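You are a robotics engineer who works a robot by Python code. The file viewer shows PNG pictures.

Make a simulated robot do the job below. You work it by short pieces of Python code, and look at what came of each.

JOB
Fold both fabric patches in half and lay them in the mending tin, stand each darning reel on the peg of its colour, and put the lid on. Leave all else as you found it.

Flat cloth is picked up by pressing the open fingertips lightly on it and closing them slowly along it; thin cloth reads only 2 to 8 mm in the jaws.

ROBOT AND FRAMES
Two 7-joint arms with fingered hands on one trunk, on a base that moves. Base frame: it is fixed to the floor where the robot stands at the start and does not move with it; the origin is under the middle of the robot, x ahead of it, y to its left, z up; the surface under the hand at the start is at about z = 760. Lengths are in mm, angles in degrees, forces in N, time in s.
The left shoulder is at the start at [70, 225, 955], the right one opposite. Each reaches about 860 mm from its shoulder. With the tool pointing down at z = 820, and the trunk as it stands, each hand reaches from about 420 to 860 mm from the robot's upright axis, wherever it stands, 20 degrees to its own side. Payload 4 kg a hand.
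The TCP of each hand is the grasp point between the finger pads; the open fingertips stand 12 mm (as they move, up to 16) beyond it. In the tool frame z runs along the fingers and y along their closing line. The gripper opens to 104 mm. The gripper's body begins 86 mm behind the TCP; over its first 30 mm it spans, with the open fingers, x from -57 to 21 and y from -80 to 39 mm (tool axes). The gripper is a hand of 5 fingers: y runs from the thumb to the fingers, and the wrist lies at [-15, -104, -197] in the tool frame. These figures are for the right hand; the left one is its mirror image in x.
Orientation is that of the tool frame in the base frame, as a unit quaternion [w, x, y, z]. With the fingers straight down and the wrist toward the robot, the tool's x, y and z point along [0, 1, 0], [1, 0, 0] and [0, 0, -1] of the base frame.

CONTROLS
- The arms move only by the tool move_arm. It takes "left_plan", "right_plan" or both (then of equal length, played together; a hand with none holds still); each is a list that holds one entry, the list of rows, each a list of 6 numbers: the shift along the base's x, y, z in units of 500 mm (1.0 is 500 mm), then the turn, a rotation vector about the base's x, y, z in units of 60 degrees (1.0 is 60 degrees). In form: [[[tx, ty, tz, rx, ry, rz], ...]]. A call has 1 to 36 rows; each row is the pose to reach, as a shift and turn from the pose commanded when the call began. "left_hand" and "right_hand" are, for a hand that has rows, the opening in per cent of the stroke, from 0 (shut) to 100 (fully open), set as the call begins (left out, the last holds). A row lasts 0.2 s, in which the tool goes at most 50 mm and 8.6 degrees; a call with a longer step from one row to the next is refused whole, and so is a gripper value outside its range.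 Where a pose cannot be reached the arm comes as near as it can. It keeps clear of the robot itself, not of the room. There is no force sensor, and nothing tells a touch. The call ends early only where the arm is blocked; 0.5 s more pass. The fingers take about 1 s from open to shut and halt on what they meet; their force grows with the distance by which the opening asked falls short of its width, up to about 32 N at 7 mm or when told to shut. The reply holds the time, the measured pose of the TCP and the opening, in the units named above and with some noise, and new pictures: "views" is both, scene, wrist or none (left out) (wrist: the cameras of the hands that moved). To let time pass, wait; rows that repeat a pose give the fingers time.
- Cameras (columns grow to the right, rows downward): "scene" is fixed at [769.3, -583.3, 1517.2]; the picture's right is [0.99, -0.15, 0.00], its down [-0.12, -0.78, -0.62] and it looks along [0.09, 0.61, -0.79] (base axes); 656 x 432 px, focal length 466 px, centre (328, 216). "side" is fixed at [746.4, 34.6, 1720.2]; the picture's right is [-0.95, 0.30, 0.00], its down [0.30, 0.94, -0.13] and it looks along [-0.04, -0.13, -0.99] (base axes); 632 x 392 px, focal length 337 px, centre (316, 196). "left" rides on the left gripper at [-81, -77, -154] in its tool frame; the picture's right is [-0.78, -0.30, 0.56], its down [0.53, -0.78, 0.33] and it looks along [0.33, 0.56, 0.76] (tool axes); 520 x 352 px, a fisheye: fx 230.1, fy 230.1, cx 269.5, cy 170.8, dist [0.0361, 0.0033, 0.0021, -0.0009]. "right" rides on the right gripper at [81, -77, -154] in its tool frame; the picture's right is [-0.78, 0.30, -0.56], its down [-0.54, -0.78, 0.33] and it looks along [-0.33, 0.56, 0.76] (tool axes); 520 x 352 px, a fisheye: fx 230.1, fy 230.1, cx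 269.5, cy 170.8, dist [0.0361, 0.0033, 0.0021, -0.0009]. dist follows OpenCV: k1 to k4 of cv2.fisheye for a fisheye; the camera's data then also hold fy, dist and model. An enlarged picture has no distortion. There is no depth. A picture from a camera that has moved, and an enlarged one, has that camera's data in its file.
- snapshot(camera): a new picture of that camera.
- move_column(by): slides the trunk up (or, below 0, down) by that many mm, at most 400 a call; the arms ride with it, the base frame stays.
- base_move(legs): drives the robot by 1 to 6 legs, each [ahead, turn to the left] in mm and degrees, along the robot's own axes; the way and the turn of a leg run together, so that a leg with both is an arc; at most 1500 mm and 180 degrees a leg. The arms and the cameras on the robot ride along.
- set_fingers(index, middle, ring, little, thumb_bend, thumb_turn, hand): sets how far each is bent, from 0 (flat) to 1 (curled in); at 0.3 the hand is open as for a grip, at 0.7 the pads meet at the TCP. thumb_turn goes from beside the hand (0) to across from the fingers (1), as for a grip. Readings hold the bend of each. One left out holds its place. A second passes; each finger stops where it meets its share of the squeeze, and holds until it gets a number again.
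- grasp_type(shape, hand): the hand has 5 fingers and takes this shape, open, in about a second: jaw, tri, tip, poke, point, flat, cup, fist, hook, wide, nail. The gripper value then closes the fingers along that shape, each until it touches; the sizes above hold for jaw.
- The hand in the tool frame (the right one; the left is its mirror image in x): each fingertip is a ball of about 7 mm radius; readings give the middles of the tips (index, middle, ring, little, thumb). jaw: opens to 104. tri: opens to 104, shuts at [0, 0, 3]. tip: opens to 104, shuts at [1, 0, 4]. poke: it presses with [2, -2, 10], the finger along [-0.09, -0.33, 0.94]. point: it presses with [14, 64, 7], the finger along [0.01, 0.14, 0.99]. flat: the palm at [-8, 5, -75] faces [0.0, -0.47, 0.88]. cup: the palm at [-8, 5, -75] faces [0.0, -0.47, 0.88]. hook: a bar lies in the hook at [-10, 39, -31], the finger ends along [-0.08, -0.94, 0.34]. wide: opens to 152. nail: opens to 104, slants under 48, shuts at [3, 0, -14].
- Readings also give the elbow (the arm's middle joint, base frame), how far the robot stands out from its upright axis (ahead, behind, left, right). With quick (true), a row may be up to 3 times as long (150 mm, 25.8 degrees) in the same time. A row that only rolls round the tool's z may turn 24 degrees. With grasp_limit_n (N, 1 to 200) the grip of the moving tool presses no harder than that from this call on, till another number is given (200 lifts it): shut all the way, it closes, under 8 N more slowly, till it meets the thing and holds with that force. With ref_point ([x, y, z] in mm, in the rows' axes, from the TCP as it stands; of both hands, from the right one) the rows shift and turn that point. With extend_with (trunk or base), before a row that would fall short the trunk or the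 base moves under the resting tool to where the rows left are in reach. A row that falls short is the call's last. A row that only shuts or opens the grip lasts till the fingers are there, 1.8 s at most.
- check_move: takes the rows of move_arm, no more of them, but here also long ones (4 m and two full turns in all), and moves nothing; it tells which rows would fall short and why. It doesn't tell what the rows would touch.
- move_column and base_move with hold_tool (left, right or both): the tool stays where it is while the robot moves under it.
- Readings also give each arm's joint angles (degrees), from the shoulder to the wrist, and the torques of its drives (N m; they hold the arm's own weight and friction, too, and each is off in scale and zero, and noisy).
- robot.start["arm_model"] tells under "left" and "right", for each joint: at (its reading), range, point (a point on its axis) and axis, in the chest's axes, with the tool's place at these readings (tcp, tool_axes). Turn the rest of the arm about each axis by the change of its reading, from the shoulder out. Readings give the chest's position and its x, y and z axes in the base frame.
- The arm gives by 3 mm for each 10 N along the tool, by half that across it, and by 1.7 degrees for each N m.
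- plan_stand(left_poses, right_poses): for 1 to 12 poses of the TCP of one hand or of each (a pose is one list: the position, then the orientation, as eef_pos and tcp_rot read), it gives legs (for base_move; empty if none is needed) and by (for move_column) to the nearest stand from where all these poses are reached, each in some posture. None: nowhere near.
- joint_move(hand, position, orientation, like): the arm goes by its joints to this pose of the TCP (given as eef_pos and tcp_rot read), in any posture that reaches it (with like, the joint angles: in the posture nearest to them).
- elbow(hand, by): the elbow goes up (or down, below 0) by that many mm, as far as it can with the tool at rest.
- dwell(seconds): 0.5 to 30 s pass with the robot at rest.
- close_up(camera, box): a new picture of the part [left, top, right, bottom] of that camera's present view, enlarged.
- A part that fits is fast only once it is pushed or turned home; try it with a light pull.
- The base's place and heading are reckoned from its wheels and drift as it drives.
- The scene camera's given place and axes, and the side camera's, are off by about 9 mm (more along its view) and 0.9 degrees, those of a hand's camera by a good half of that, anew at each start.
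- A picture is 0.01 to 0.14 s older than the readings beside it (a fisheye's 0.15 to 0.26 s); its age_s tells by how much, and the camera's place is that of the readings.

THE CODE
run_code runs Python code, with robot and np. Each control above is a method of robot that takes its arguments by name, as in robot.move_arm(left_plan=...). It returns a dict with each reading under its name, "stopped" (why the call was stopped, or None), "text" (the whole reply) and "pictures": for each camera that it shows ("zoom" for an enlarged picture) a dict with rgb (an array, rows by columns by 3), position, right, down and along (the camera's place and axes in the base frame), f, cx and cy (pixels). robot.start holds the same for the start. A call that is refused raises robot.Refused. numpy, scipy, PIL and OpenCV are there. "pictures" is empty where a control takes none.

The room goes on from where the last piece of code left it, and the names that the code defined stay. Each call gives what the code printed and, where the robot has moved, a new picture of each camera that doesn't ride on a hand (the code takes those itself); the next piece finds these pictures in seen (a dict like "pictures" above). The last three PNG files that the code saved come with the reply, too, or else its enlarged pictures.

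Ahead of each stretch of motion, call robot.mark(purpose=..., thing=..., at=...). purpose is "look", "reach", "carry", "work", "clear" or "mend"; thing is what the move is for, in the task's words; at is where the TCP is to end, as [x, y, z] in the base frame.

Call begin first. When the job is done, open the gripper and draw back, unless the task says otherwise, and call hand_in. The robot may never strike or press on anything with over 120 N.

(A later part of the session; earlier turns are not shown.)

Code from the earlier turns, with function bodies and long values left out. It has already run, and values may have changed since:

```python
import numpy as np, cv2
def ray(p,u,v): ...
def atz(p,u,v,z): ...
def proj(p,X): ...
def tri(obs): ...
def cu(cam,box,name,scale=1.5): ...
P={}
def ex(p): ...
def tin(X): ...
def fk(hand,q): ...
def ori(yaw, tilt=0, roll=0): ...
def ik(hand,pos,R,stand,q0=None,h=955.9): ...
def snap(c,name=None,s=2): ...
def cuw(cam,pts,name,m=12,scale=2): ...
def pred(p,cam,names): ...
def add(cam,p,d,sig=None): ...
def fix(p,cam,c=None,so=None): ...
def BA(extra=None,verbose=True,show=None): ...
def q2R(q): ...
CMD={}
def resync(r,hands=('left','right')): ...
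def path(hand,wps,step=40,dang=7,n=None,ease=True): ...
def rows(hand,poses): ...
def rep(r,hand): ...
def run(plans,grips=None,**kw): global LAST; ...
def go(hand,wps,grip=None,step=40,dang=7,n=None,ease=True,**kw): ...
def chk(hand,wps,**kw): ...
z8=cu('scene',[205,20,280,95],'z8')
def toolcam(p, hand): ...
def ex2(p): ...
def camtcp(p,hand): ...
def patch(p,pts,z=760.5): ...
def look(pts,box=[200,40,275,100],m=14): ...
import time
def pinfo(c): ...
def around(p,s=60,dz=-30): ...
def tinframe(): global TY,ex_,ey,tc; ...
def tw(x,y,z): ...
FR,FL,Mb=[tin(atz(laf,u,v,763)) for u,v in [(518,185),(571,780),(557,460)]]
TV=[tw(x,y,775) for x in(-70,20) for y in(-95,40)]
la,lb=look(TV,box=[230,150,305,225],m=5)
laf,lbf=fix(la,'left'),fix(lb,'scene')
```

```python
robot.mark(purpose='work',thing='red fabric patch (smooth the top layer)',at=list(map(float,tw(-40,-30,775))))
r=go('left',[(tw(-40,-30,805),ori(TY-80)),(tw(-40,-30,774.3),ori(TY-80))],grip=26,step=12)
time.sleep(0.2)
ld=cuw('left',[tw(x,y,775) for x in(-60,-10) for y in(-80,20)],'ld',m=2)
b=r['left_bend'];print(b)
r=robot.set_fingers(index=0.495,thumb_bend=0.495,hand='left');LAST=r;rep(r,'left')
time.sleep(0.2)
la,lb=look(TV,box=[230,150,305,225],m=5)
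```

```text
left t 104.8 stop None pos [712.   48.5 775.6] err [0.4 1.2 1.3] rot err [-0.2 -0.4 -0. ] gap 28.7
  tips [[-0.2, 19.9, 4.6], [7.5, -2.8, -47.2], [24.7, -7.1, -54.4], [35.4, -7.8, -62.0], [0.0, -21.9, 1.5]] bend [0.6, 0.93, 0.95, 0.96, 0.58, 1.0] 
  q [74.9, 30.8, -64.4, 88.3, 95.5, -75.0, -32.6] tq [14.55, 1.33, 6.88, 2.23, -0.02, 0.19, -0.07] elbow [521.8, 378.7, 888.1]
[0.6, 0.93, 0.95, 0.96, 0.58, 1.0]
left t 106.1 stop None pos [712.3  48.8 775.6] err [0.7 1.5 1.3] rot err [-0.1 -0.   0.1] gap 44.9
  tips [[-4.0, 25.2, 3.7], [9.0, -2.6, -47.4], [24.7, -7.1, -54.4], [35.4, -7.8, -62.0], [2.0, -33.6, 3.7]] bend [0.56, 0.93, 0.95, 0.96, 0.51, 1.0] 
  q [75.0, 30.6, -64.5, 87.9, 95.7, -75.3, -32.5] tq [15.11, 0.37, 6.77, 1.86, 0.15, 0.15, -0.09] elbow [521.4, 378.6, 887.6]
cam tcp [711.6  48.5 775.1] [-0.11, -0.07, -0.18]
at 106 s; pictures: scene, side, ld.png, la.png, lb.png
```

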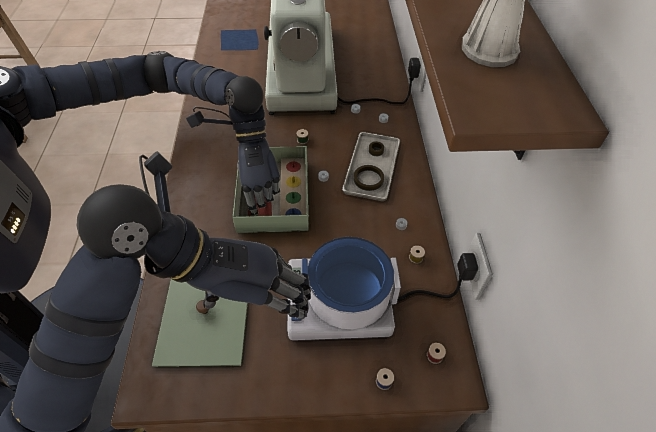

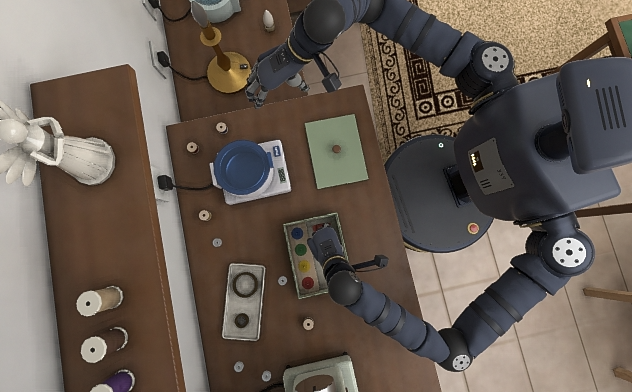

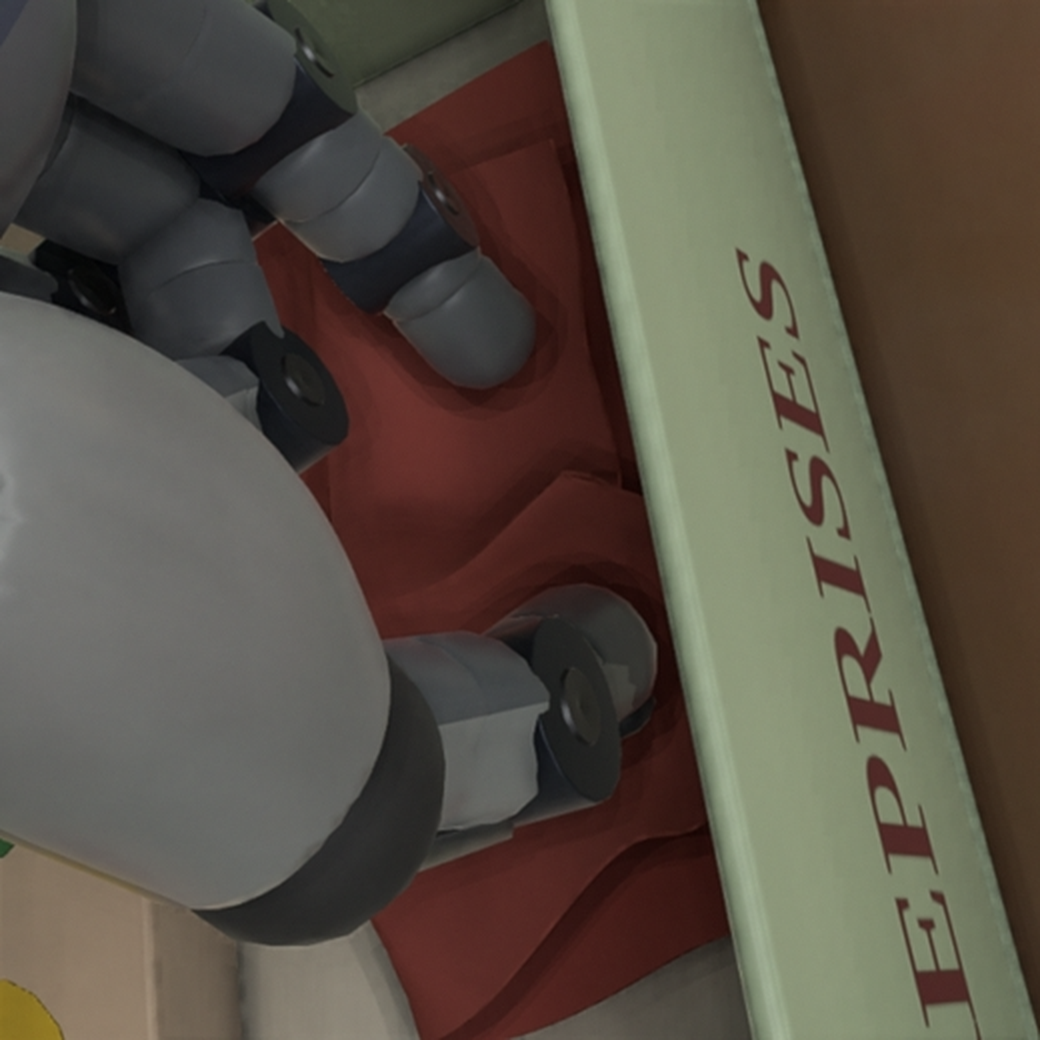

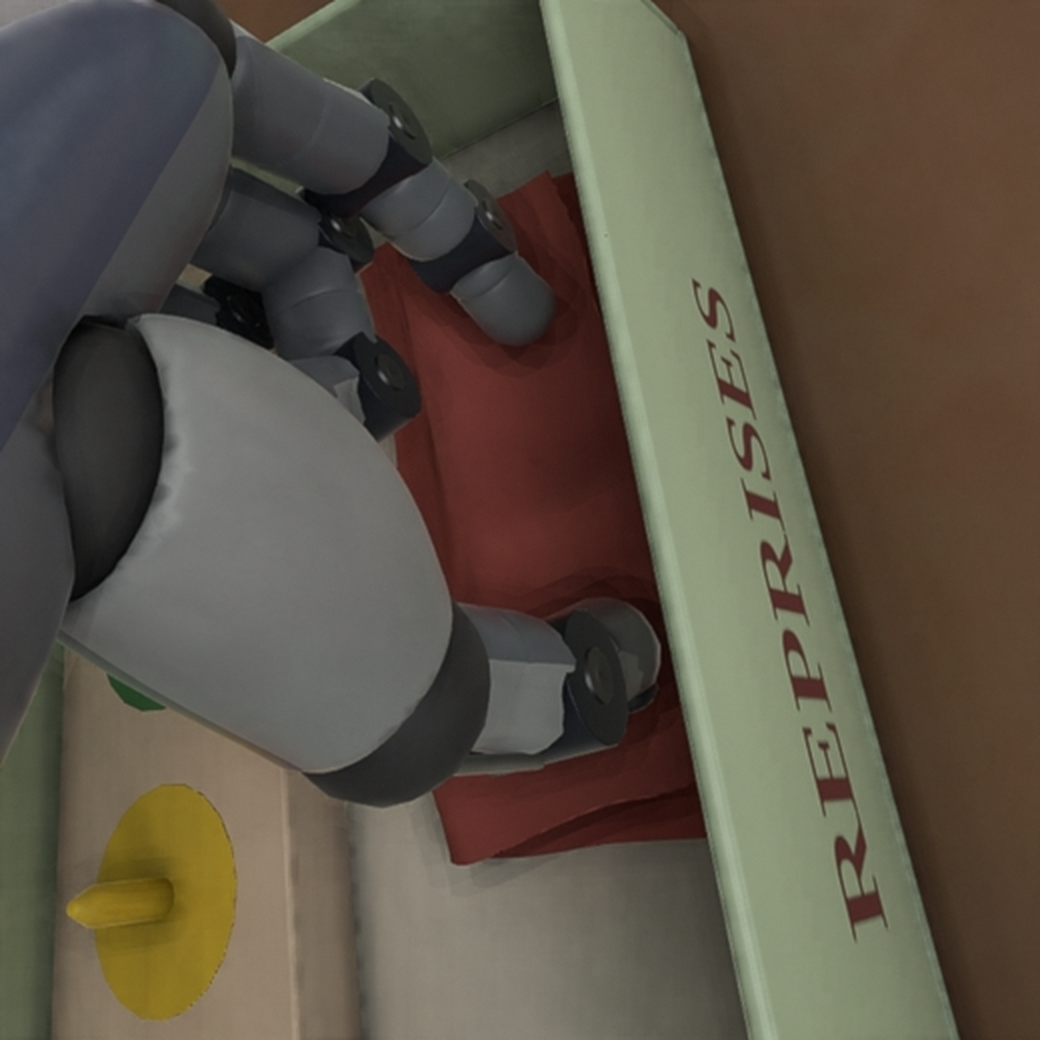

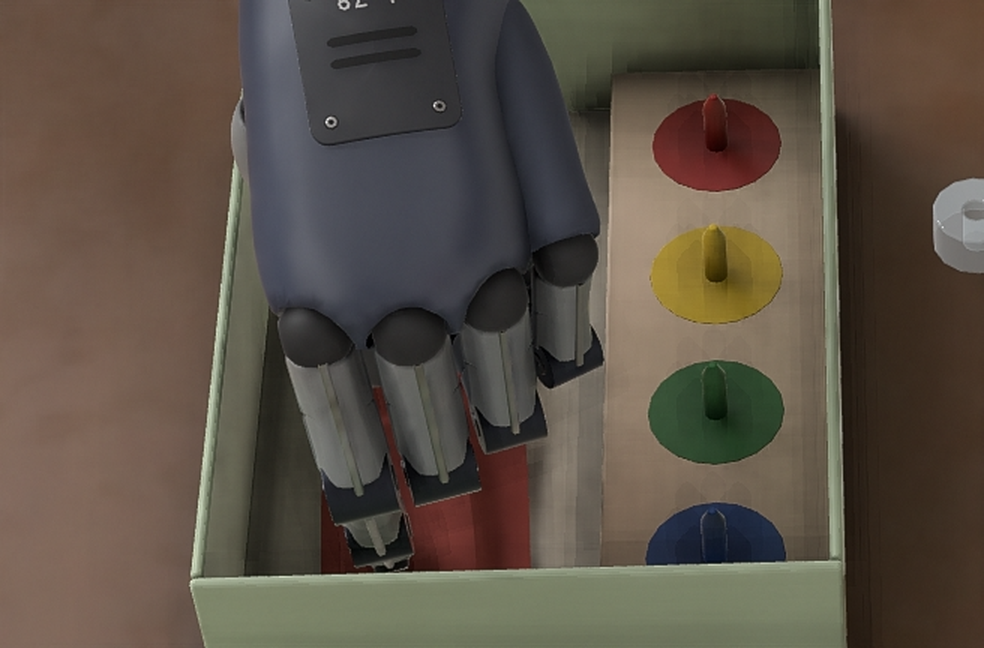

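```python
robot.mark(purpose='clear',thing='red fabric patch',at=list(map(float,tw(-30,20,860))))
r=go('left',[(tw(-40,-30,800),None),(tw(-38,-15,835),None),(tw(-30,20,860),ori(TY-70))],step=25)
time.sleep(0.3)
la,lb=look(TV,box=[230,150,305,225],m=5)
sa=cu('side',[295,208,345,268],'sa')
```

```text
left t 107.7 stop None pos [727.4  95.9 861.2] err [ 1.1 -0.3  1.2] rot err [-0.2  0.1 -0. ] gap 54.3
  tips [[-5.6, 33.5, 4.1], [9.0, -2.6, -47.4], [24.7, -7.1, -54.4], [35.4, -7.8, -62.0], [2.3, -35.6, 2.8]] bend [0.49, 0.93, 0.95, 0.96, 0.49, 1.0] 
  q [82.3, 35.0, -59.6, 87.5, 97.7, -81.6, -24.0] tq [17.36, 0.43, 8.31, 1.41, 0.31, 0.48, -0.07] elbow [514.7, 401.4, 928.5]
cam tcp [725.1  95.7 861.2] [-0.27, -0.15, 0.09]
at 108 s; pictures: scene, side, la.png, lb.png, sa.png
```

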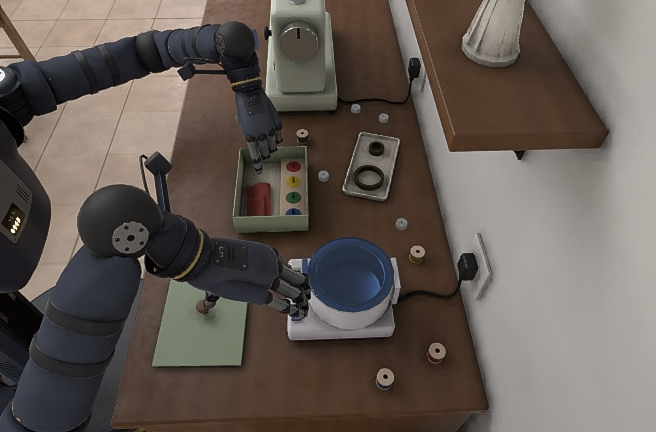

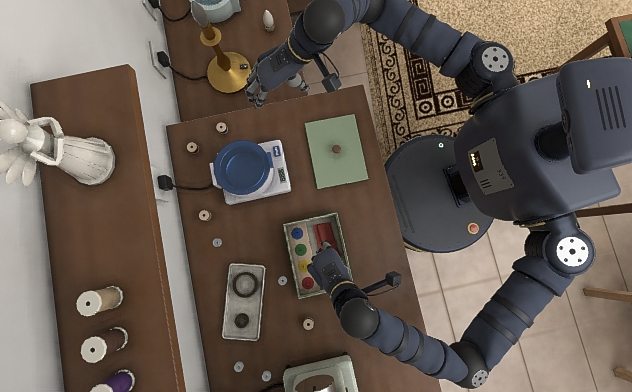

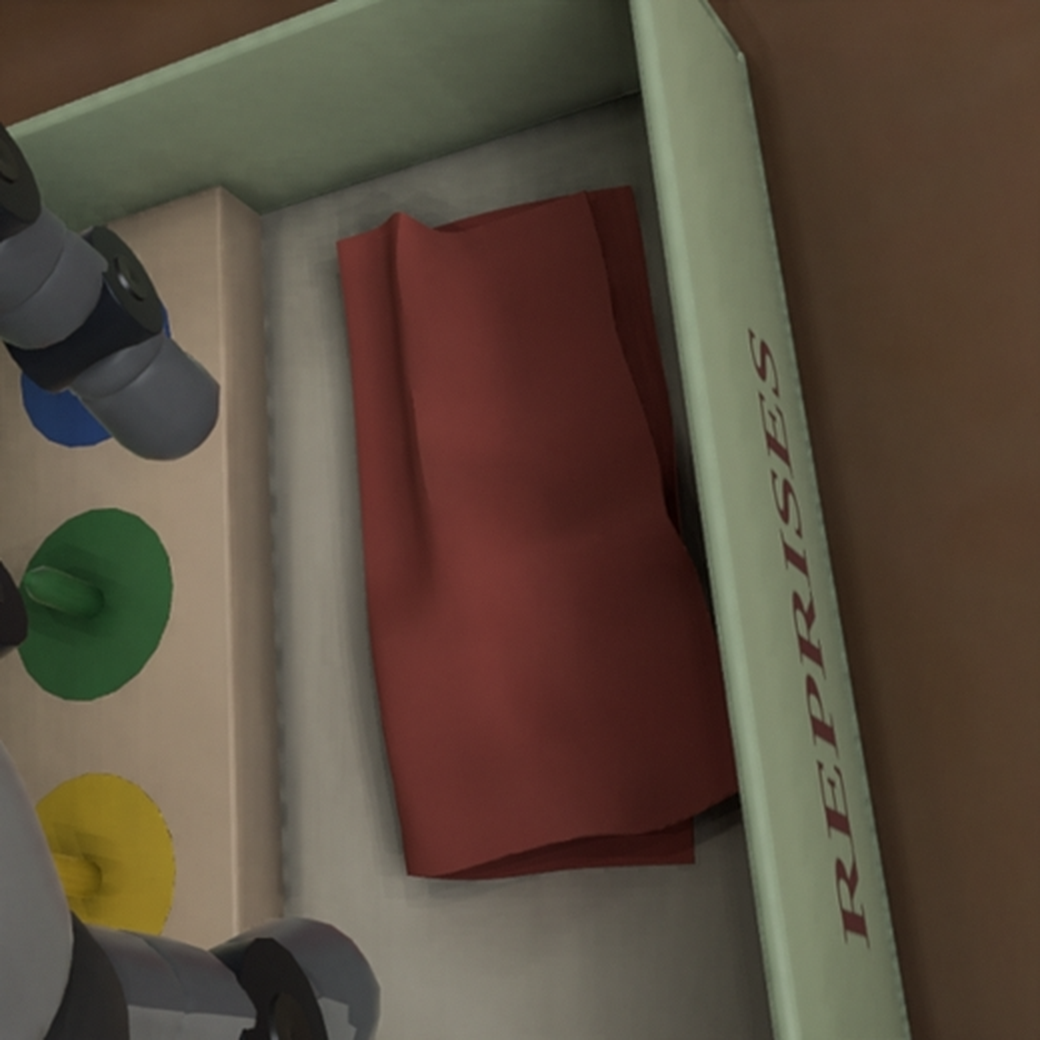

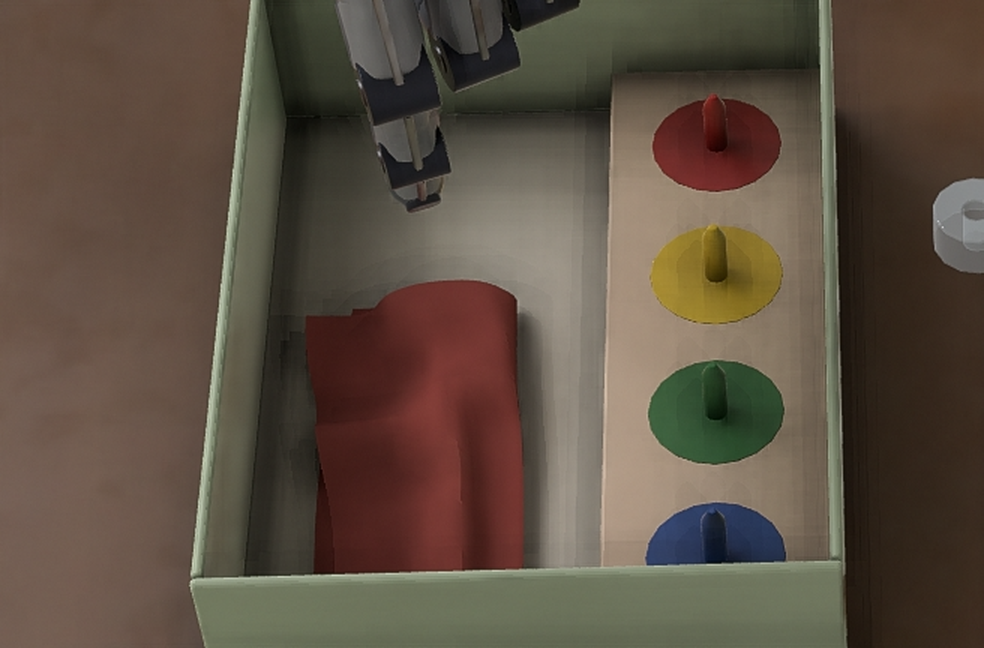

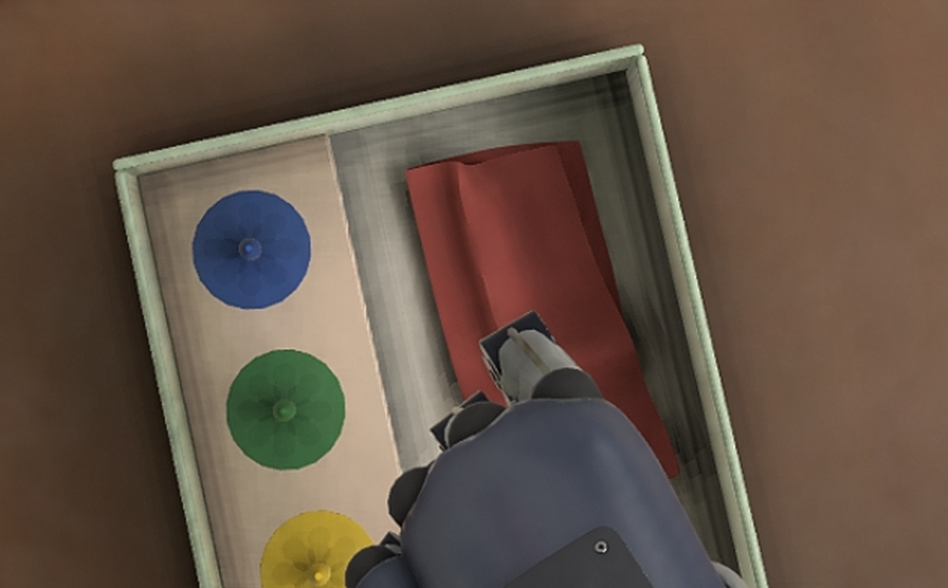

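```python
PB=np.array([P['pbNL'],P['pbFL'],atz(fix(z8,'scene'),624,253,760.5),P['pbNR']]);c0,yaw=pinfo(PB)
W=[([682,280,885],ori(-45)),([674,500,870],ori(-12)),([c0[0]-1,c0[1]-8,812],ori(yaw))]
chk('left',W+[([c0[0],c0[1],769],None)])
robot.mark(purpose='reach',thing='blue fabric patch',at=[float(c0[0]),float(c0[1]),770])
r=go('left',W,grip=25,step=42,dang=8)
time.sleep(0.3)
la,lb=look(PB,box=[200,5,280,75],m=10)
```

```text
[[638.1 765.1 760.5]
 [746.6 757.7 760.8]
 [746.1 648.3 760.5]
 [637.8 656.4 760.2]] 
centre [692.1 706.9 760.5] -4.074445776033588 -0.1990910876868952 108.61200499570958 109.00176758749458
every row is in reach
left fingertips at the last pose, as now bent (base frame): [[726.0, 700.0, 765.0], [690.0, 717.0, 816.0], [686.0, 733.0, 824.0], [686.0, 744.0, 831.0], [658.0, 711.0, 766.0]]
left t 111.8 stop None pos [689.6 700.3 812.5] err [-1.5  1.4  0.5] rot err [ 0.   0.  -0.3] gap 24.3
  tips [[0.6, 20.0, 3.4], [7.6, -3.8, -47.9], [25.3, -6.5, -55.7], [35.4, -7.8, -62.0], [0.2, -21.1, 2.9]] bend [0.59, 0.93, 0.95, 0.96, 0.61, 1.0] 
  q [75.6, 73.8, -51.9, 44.5, 90.8, -73.4, -36.1] tq [9.26, 4.77, 6.15, 3.27, 0.27, 0.54, 0.02] elbow [341.8, 539.7, 944.5]
cam tcp [691.1 700.4 812.4] [-0.04, -0.01, 0.23]
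at 112 s; pictures: scene, side, la.png, lb.png
```

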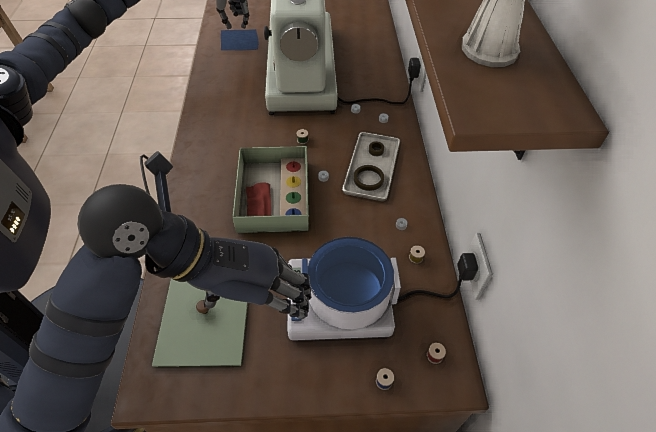

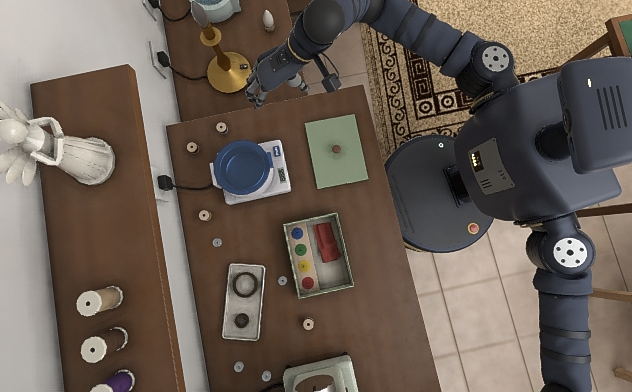

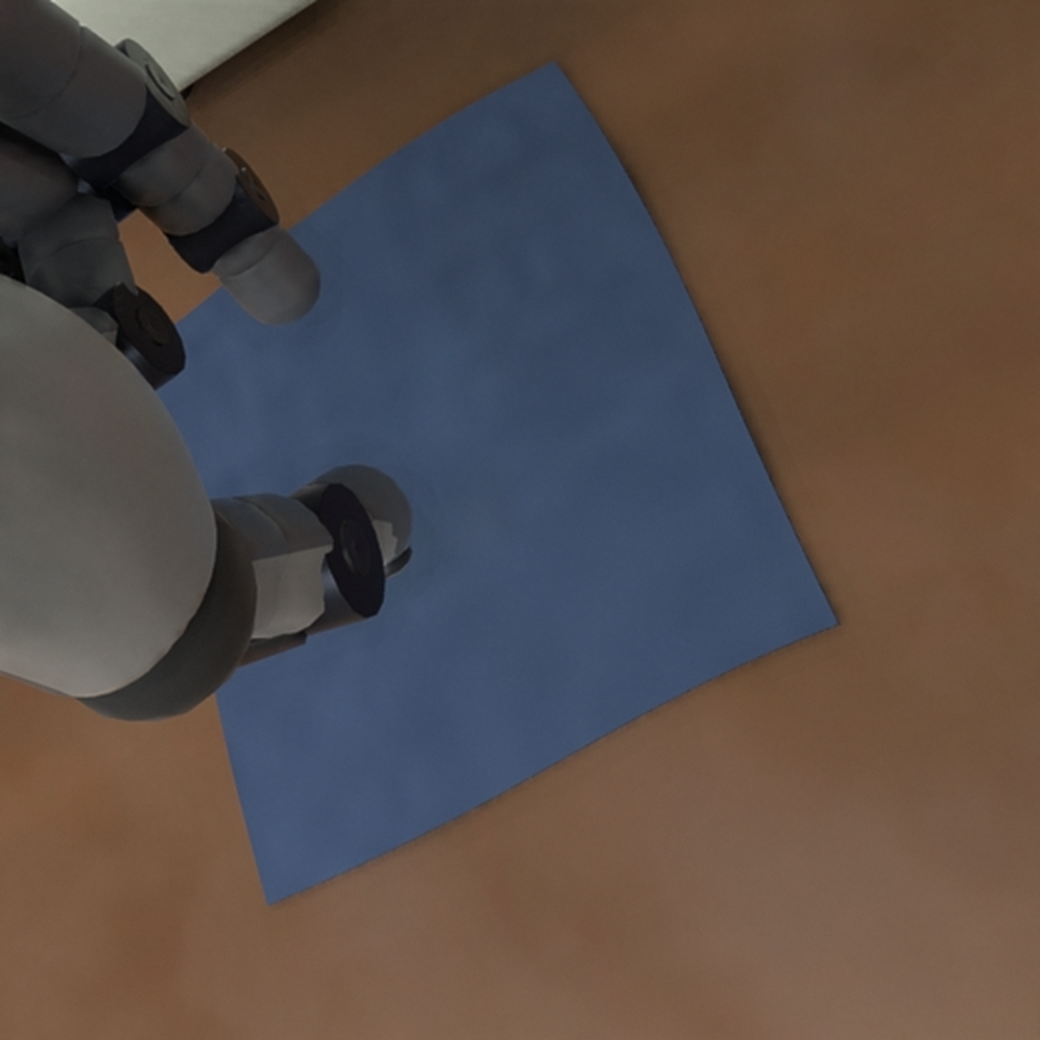

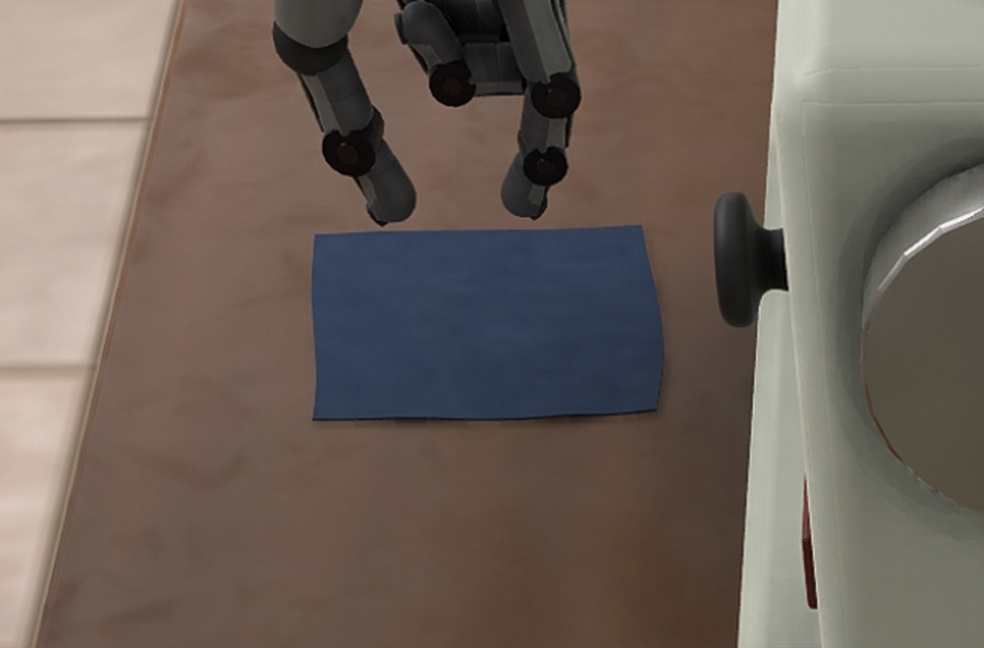

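```python
laf=fix(la,'left')
print([atz(laf,u,v,760.5) for u,v in [(270,905),(554,62),(840,624),(560,762),(310,213)]])
tgt=np.array([c0[0]+1.0,c0[1]-0.5,769.7])
r=go('left',[(tgt+[0,0,14],ori(-1.5)),(tgt,ori(-1.5))],step=10)
time.sleep(0.2)
ld=cuw('left',list(PB),'ld',m=8)
robot.mark(purpose='work',thing='blue fabric patch (pinch up the fold along its middle)',at=list(map(float,tgt)))
r=run({'left':[CMD['left']]*7},{'left':0},grasp_limit_n=7)
time.sleep(0.3)
la,lb=look(PB,box=[205,15,275,65],m=8)
```

```text
[array([639.2, 766.6, 760.5]), array([747.7, 650.1, 760.5]), array([638.8, 657.5, 760.5]), array([639. , 706.5, 760.5]), array([752. , 709.5, 760.5])]
left t 113.3 stop None pos [693.8 705.3 771.8] err [ 0.7 -1.1  2.1] rot err [ 0.2 -0.2  0. ] gap 24.1
  tips [[0.6, 20.0, 3.4], [7.6, -3.8, -47.9], [25.3, -6.5, -55.7], [35.4, -7.8, -62.0], [0.2, -21.1, 2.9]] bend [0.59, 0.93, 0.95, 0.96, 0.61, 1.0] 
  q [69.4, 73.1, -51.2, 42.7, 93.8, -68.0, -37.9] tq [7.49, 5.74, 5.2, 2.8, 0.24, 0.14, 0.0] elbow [346.3, 536.0, 933.4]
left t 115.2 stop None pos [693.3 705.3 772.3] err [ 0.2 -1.1  2.6] rot err [0. 0. 0.] gap 0.1
  tips [[-1.7, 2.7, 4.2], [9.4, -3.8, -50.9], [25.2, -7.5, -57.8], [36.2, -8.1, -65.3], [-0.4, -4.8, 4.7]] bend [0.69, 0.95, 0.97, 0.98, 0.7, 1.0] 
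  q [69.6, 73.0, -51.2, 42.5, 93.6, -68.3, -37.9] tq [7.64, 5.13, 4.77, 2.25, -0.08, 0.41, -0.08] elbow [344.8, 538.6, 930.5]
cam tcp [694.3 706.3 772.2] [-0.09, 0.07, -0.14]
at 117 s; pictures: scene, side, ld.png, la.png, lb.png
```

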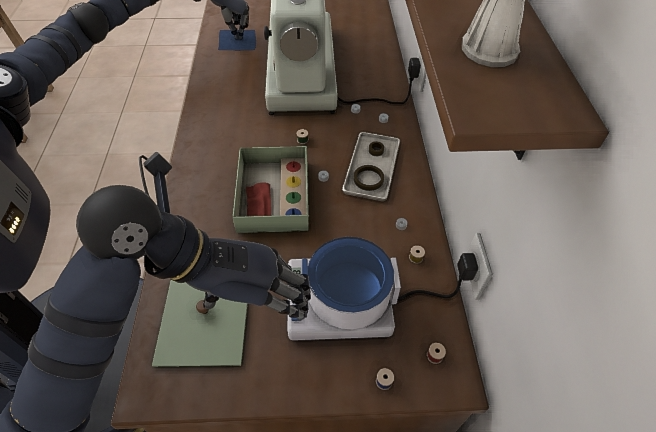

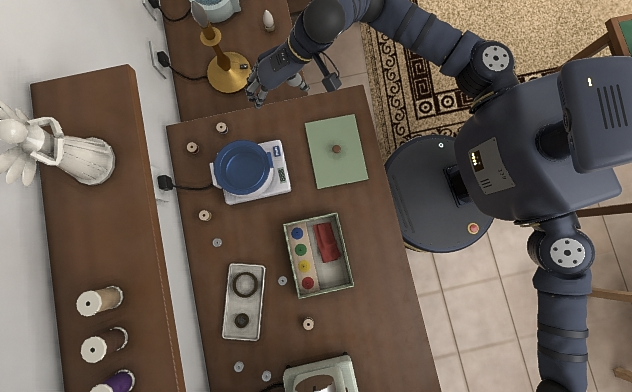

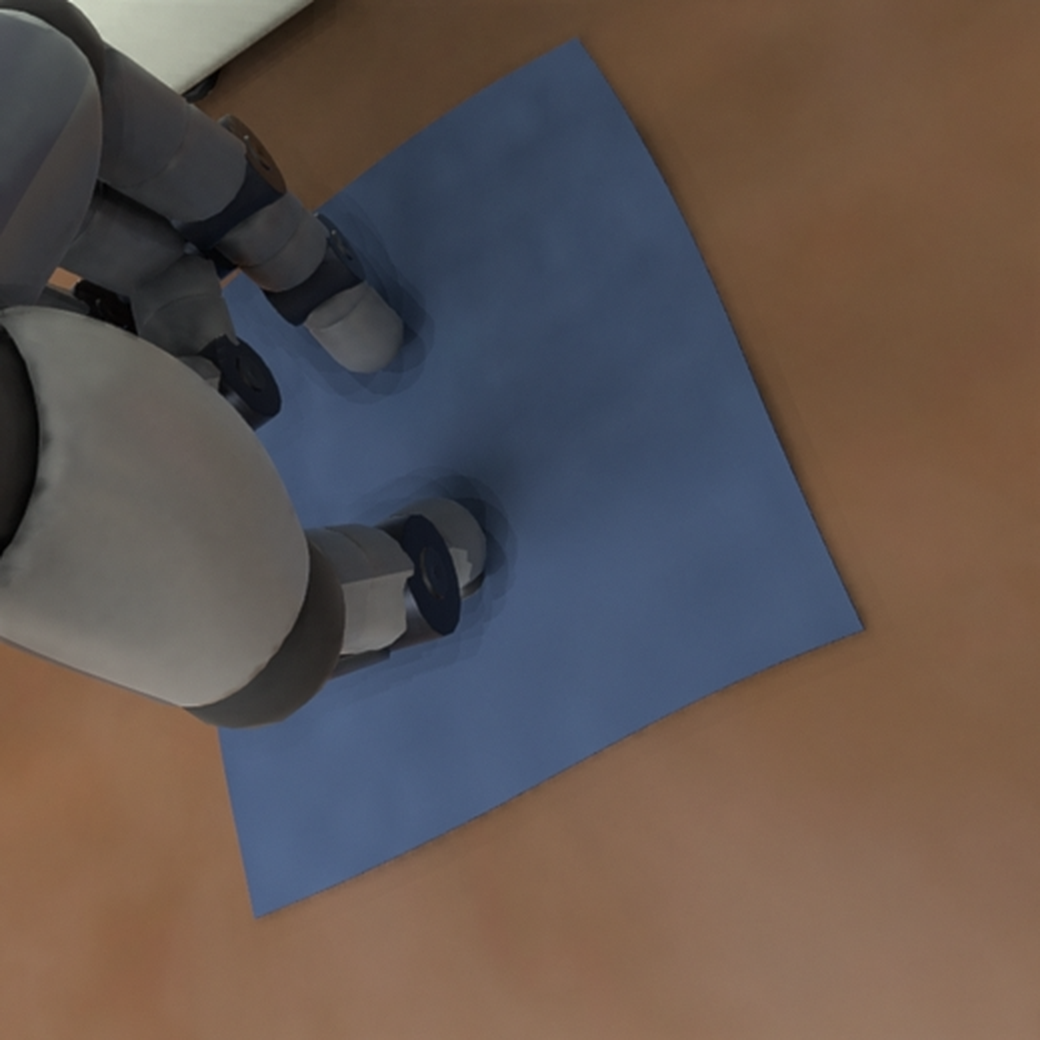

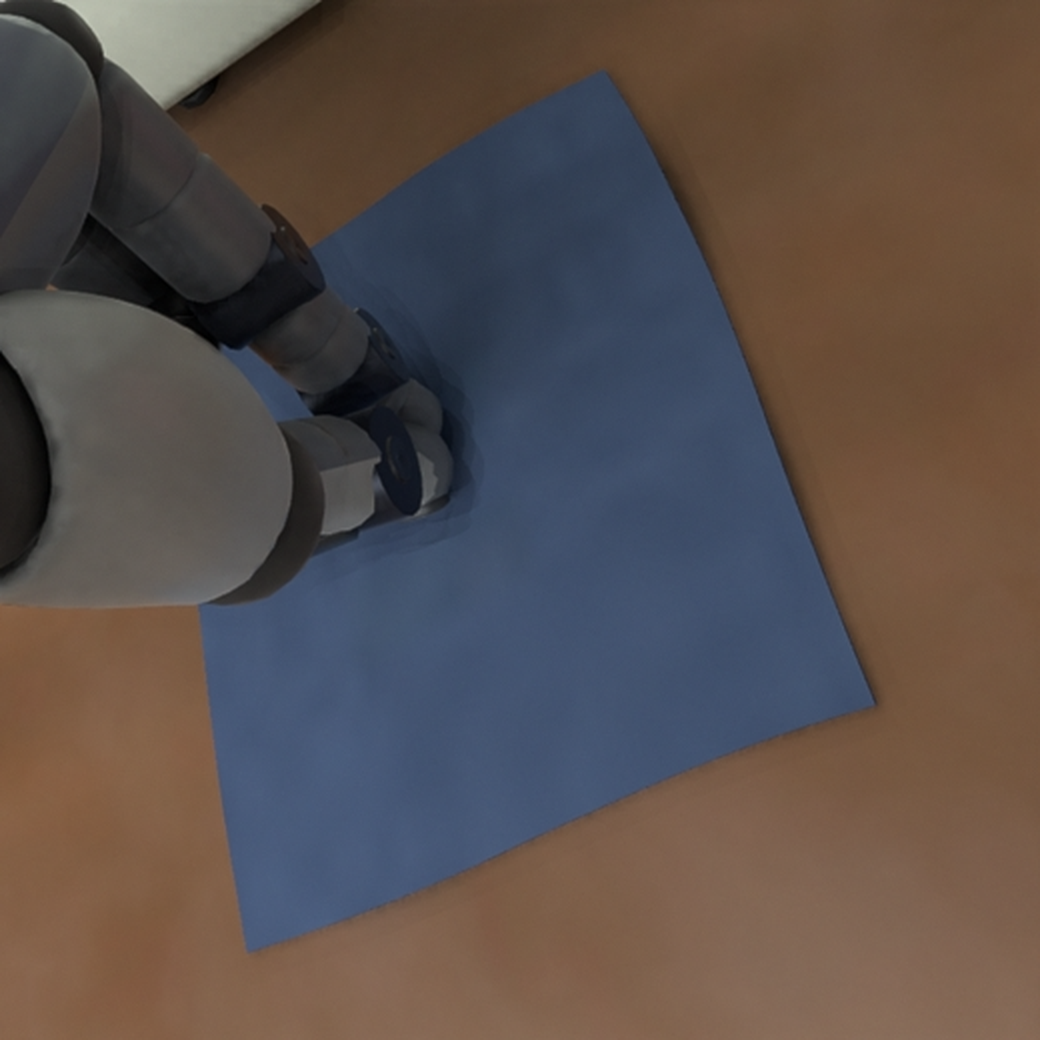

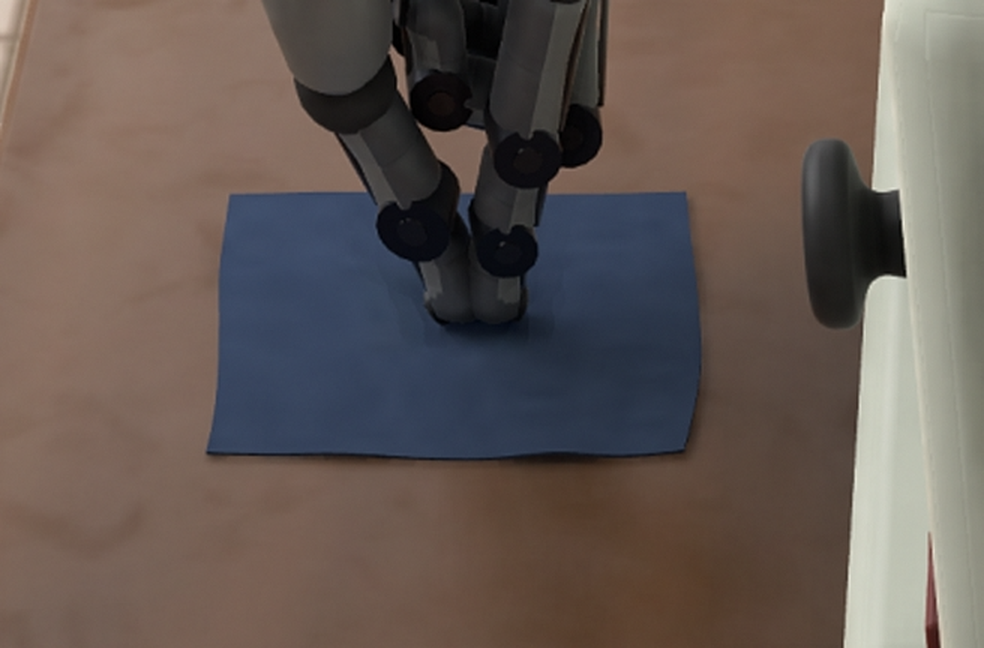

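```python
laf,lbf=fix(la,'left'),fix(lb,'scene')
PB=np.array([atz(laf,248,952,760.5),atz(lbf,686,192,760.5),atz(laf,605,71,760.5),atz(laf,876,705,760.5)]);c0,yaw=pinfo(PB)
tgt=np.array([c0[0]+0.7,c0[1]-0.5,767.3])
robot.mark(purpose='mend',thing='blue fabric patch (pinch again)',at=list(map(float,tgt)))
r=go('left',[([692,706,782],ori(-2.5))],n=2,ease=False)
r=run({'left':[(tgt+[0,0,14],ori(yaw))]*3},{'left':33})
r=go('left',[(tgt,ori(yaw))],step=6)
r=run({'left':[CMD['left']]*8},{'left':0},grasp_limit_n=7.8)
time.sleep(0.3)
la,lb=look(PB,box=[205,15,275,65],m=8)
```

```text
[[636.2 766.5 760.5]
 [742.5 755.9 760.5]
 [738.5 646.2 760.5]
 [631.1 658.6 760.5]] 
centre [687.  706.8 760.5] -6.13944157379127 -2.3765492354452107 107.49222904654928 108.89752175892455
left t 117.5 stop None pos [692.4 705.7 782.2] err [ 0.4 -0.3  0.2] rot err [0.  0.  0.1] gap 0.1
  tips [[-1.7, 2.7, 4.2], [7.8, -2.7, -58.1], [25.7, -4.0, -64.4], [37.5, -5.6, -70.5], [1.3, -5.8, 4.0]] bend [0.69, 1.0, 1.0, 1.0, 0.7, 1.0] 
  q [71.2, 72.8, -50.9, 41.9, 92.8, -70.2, -38.8] tq [10.23, 6.08, 6.09, 3.02, 0.32, 0.44, -0.03] elbow [347.4, 536.3, 933.7]
left t 118.7 stop None pos [687.4 708.8 779.2] err [-0.3  2.5 -2.1] rot err [ 0.1  0.1 -0.2] gap 33.3
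  tips [[-0.2, 23.4, 4.5], [8.4, -3.9, -48.1], [25.3, -6.9, -54.8], [35.8, -8.0, -62.7], [-0.2, -25.0, 2.5]] bend [0.56, 0.93, 0.95, 0.96, 0.57, 1.0] 
  q [71.1, 72.8, -50.3, 40.8, 93.9, -71.3, -42.1] tq [10.04, 5.3, 6.18, 3.21, 0.42, 0.43, 0.0] elbow [345.2, 535.0, 934.0]
left t 119.6 stop None pos [688.8 707.7 773.2] err [1.1 1.4 5.9] rot err [ 0.2 -0.3 -0.2] gap 34.1
  tips [[-0.2, 23.4, 4.5], [8.4, -3.9, -48.1], [25.3, -6.9, -54.8], [35.8, -8.0, -62.7], [1.1, -25.4, 2.7]] bend [0.56, 0.93, 0.95, 0.96, 0.57, 1.0] 
  q [69.1, 72.9, -50.0, 41.0, 95.1, -69.8, -42.5] tq [5.33, 4.28, 3.06, 2.4, -0.14, -0.4, -0.03] elbow [345.6, 537.5, 931.9]
left t 121.7 stop None pos [688.7 705.1 772.6] err [ 1.  -1.2  5.3] rot err [ 0.1 -0.2 -0.2] gap 0.3
  tips [[-2.4, 6.6, 4.8], [8.2, -3.0, -49.0], [24.8, -6.9, -57.7], [36.0, -8.1, -63.3], [0.3, -6.5, 3.3]] bend [0.66, 0.94, 0.96, 0.97, 0.7, 1.0] 
  q [69.2, 72.9, -49.9, 41.0, 95.1, -69.9, -42.4] tq [5.11, 4.49, 2.69, 1.46, -0.46, -0.52, -0.16] elbow [345.6, 537.5, 931.9]
cam tcp [689.7 706.6 772.9] [-0.29, 0.14, 0.05]
at 122 s; pictures: scene, side, la.png, lb.png
```

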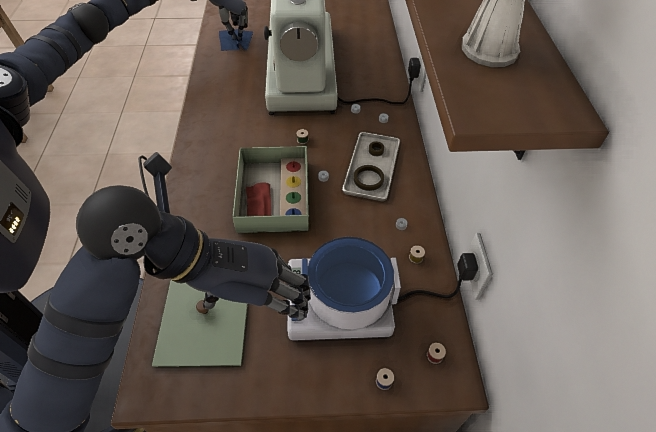

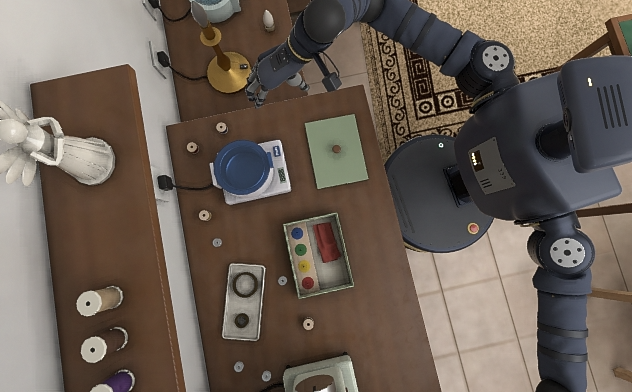

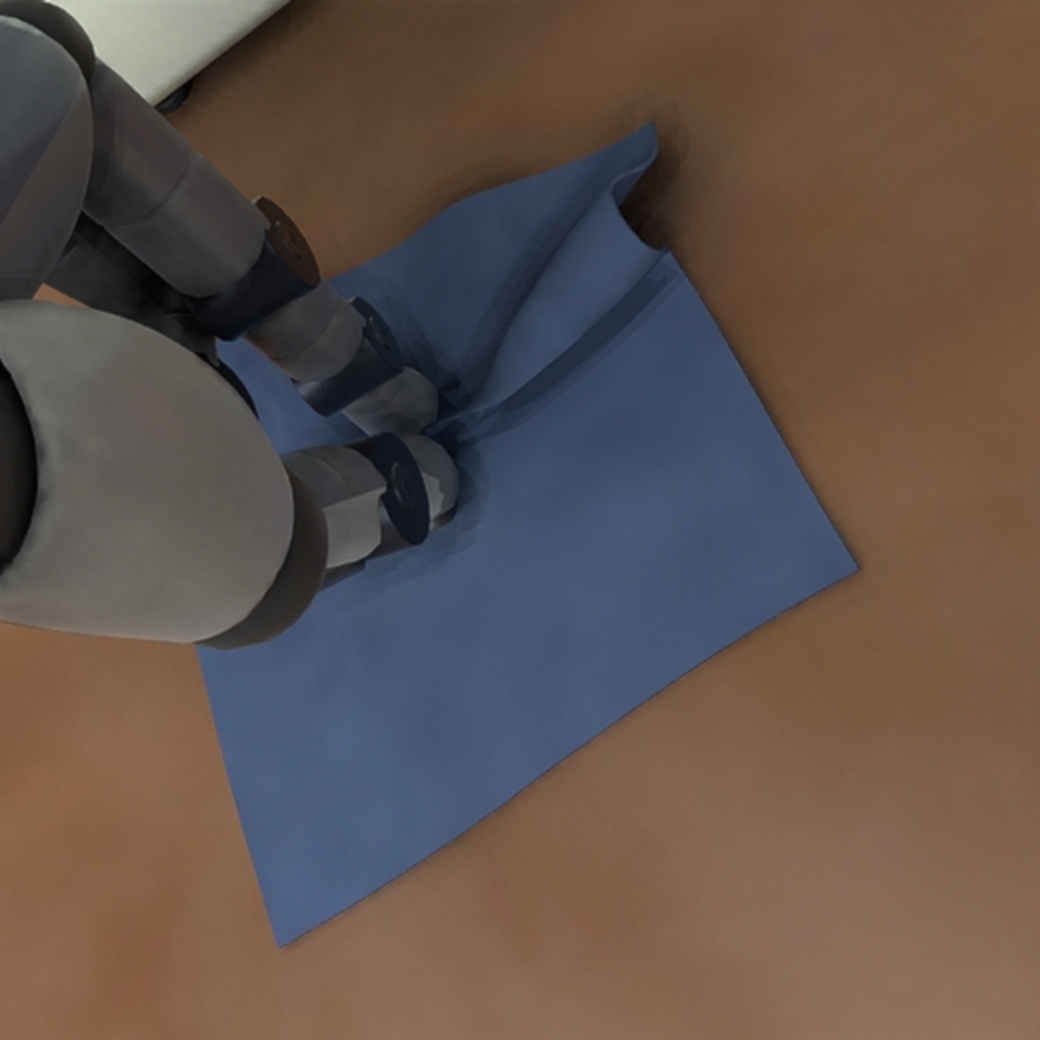

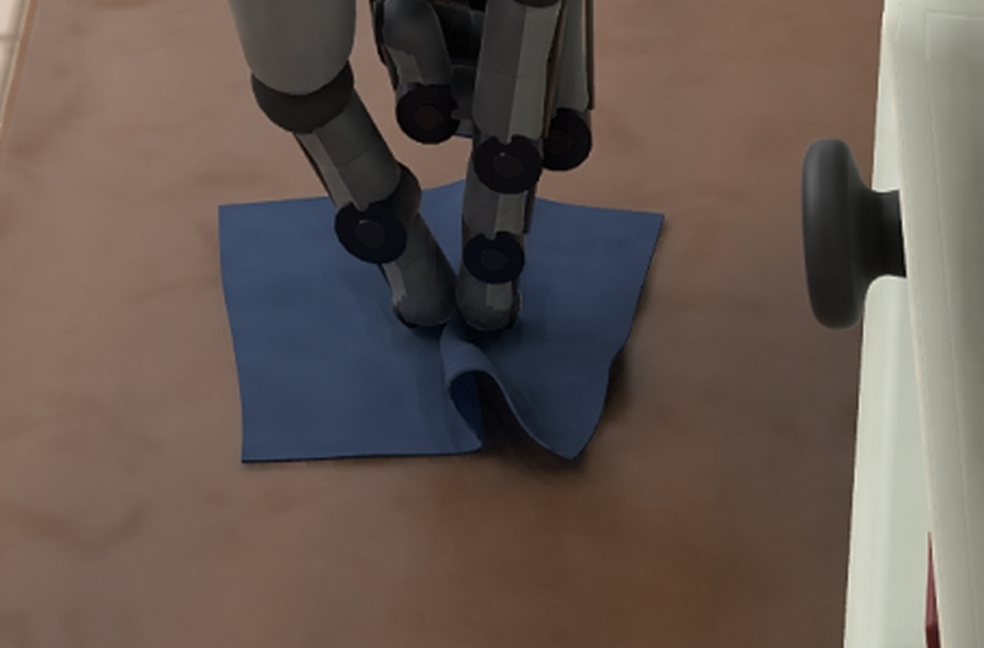

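```python
robot.mark(purpose='work',thing='blue fabric patch (lift by the fold)',at=[682,680,850])
r=go('left',[(tgt+[0,0,32],ori(yaw)),([682,680,850],ori(yaw))],step=18)
time.sleep(0.4)
la,lb=look(around(CMD['left'][0],50),box=[195,0,275,65],m=8)
```

```text
left t 124.0 stop None pos [682.8 679.8 850.5] err [ 0.8 -0.2  0.5] rot err [ 0.2  0.1 -0.4] gap 0.3
  tips [[-3.7, 6.4, 5.1], [7.7, -1.7, -57.8], [25.1, -5.0, -65.3], [37.3, -5.8, -70.8], [-1.2, -8.0, 2.8]] bend [0.67, 1.0, 1.0, 1.0, 0.7, 1.0] 
  q [82.8, 76.3, -56.3, 50.9, 90.8, -77.9, -32.4] tq [9.57, 1.79, 6.89, 2.55, 0.35, 0.42, -0.02] elbow [327.9, 544.7, 950.5]
cam tcp [683.8 679.6 851.1] [0.0, 0.18, 0.15]
at 125 s; pictures: scene, side, la.png, lb.png
```

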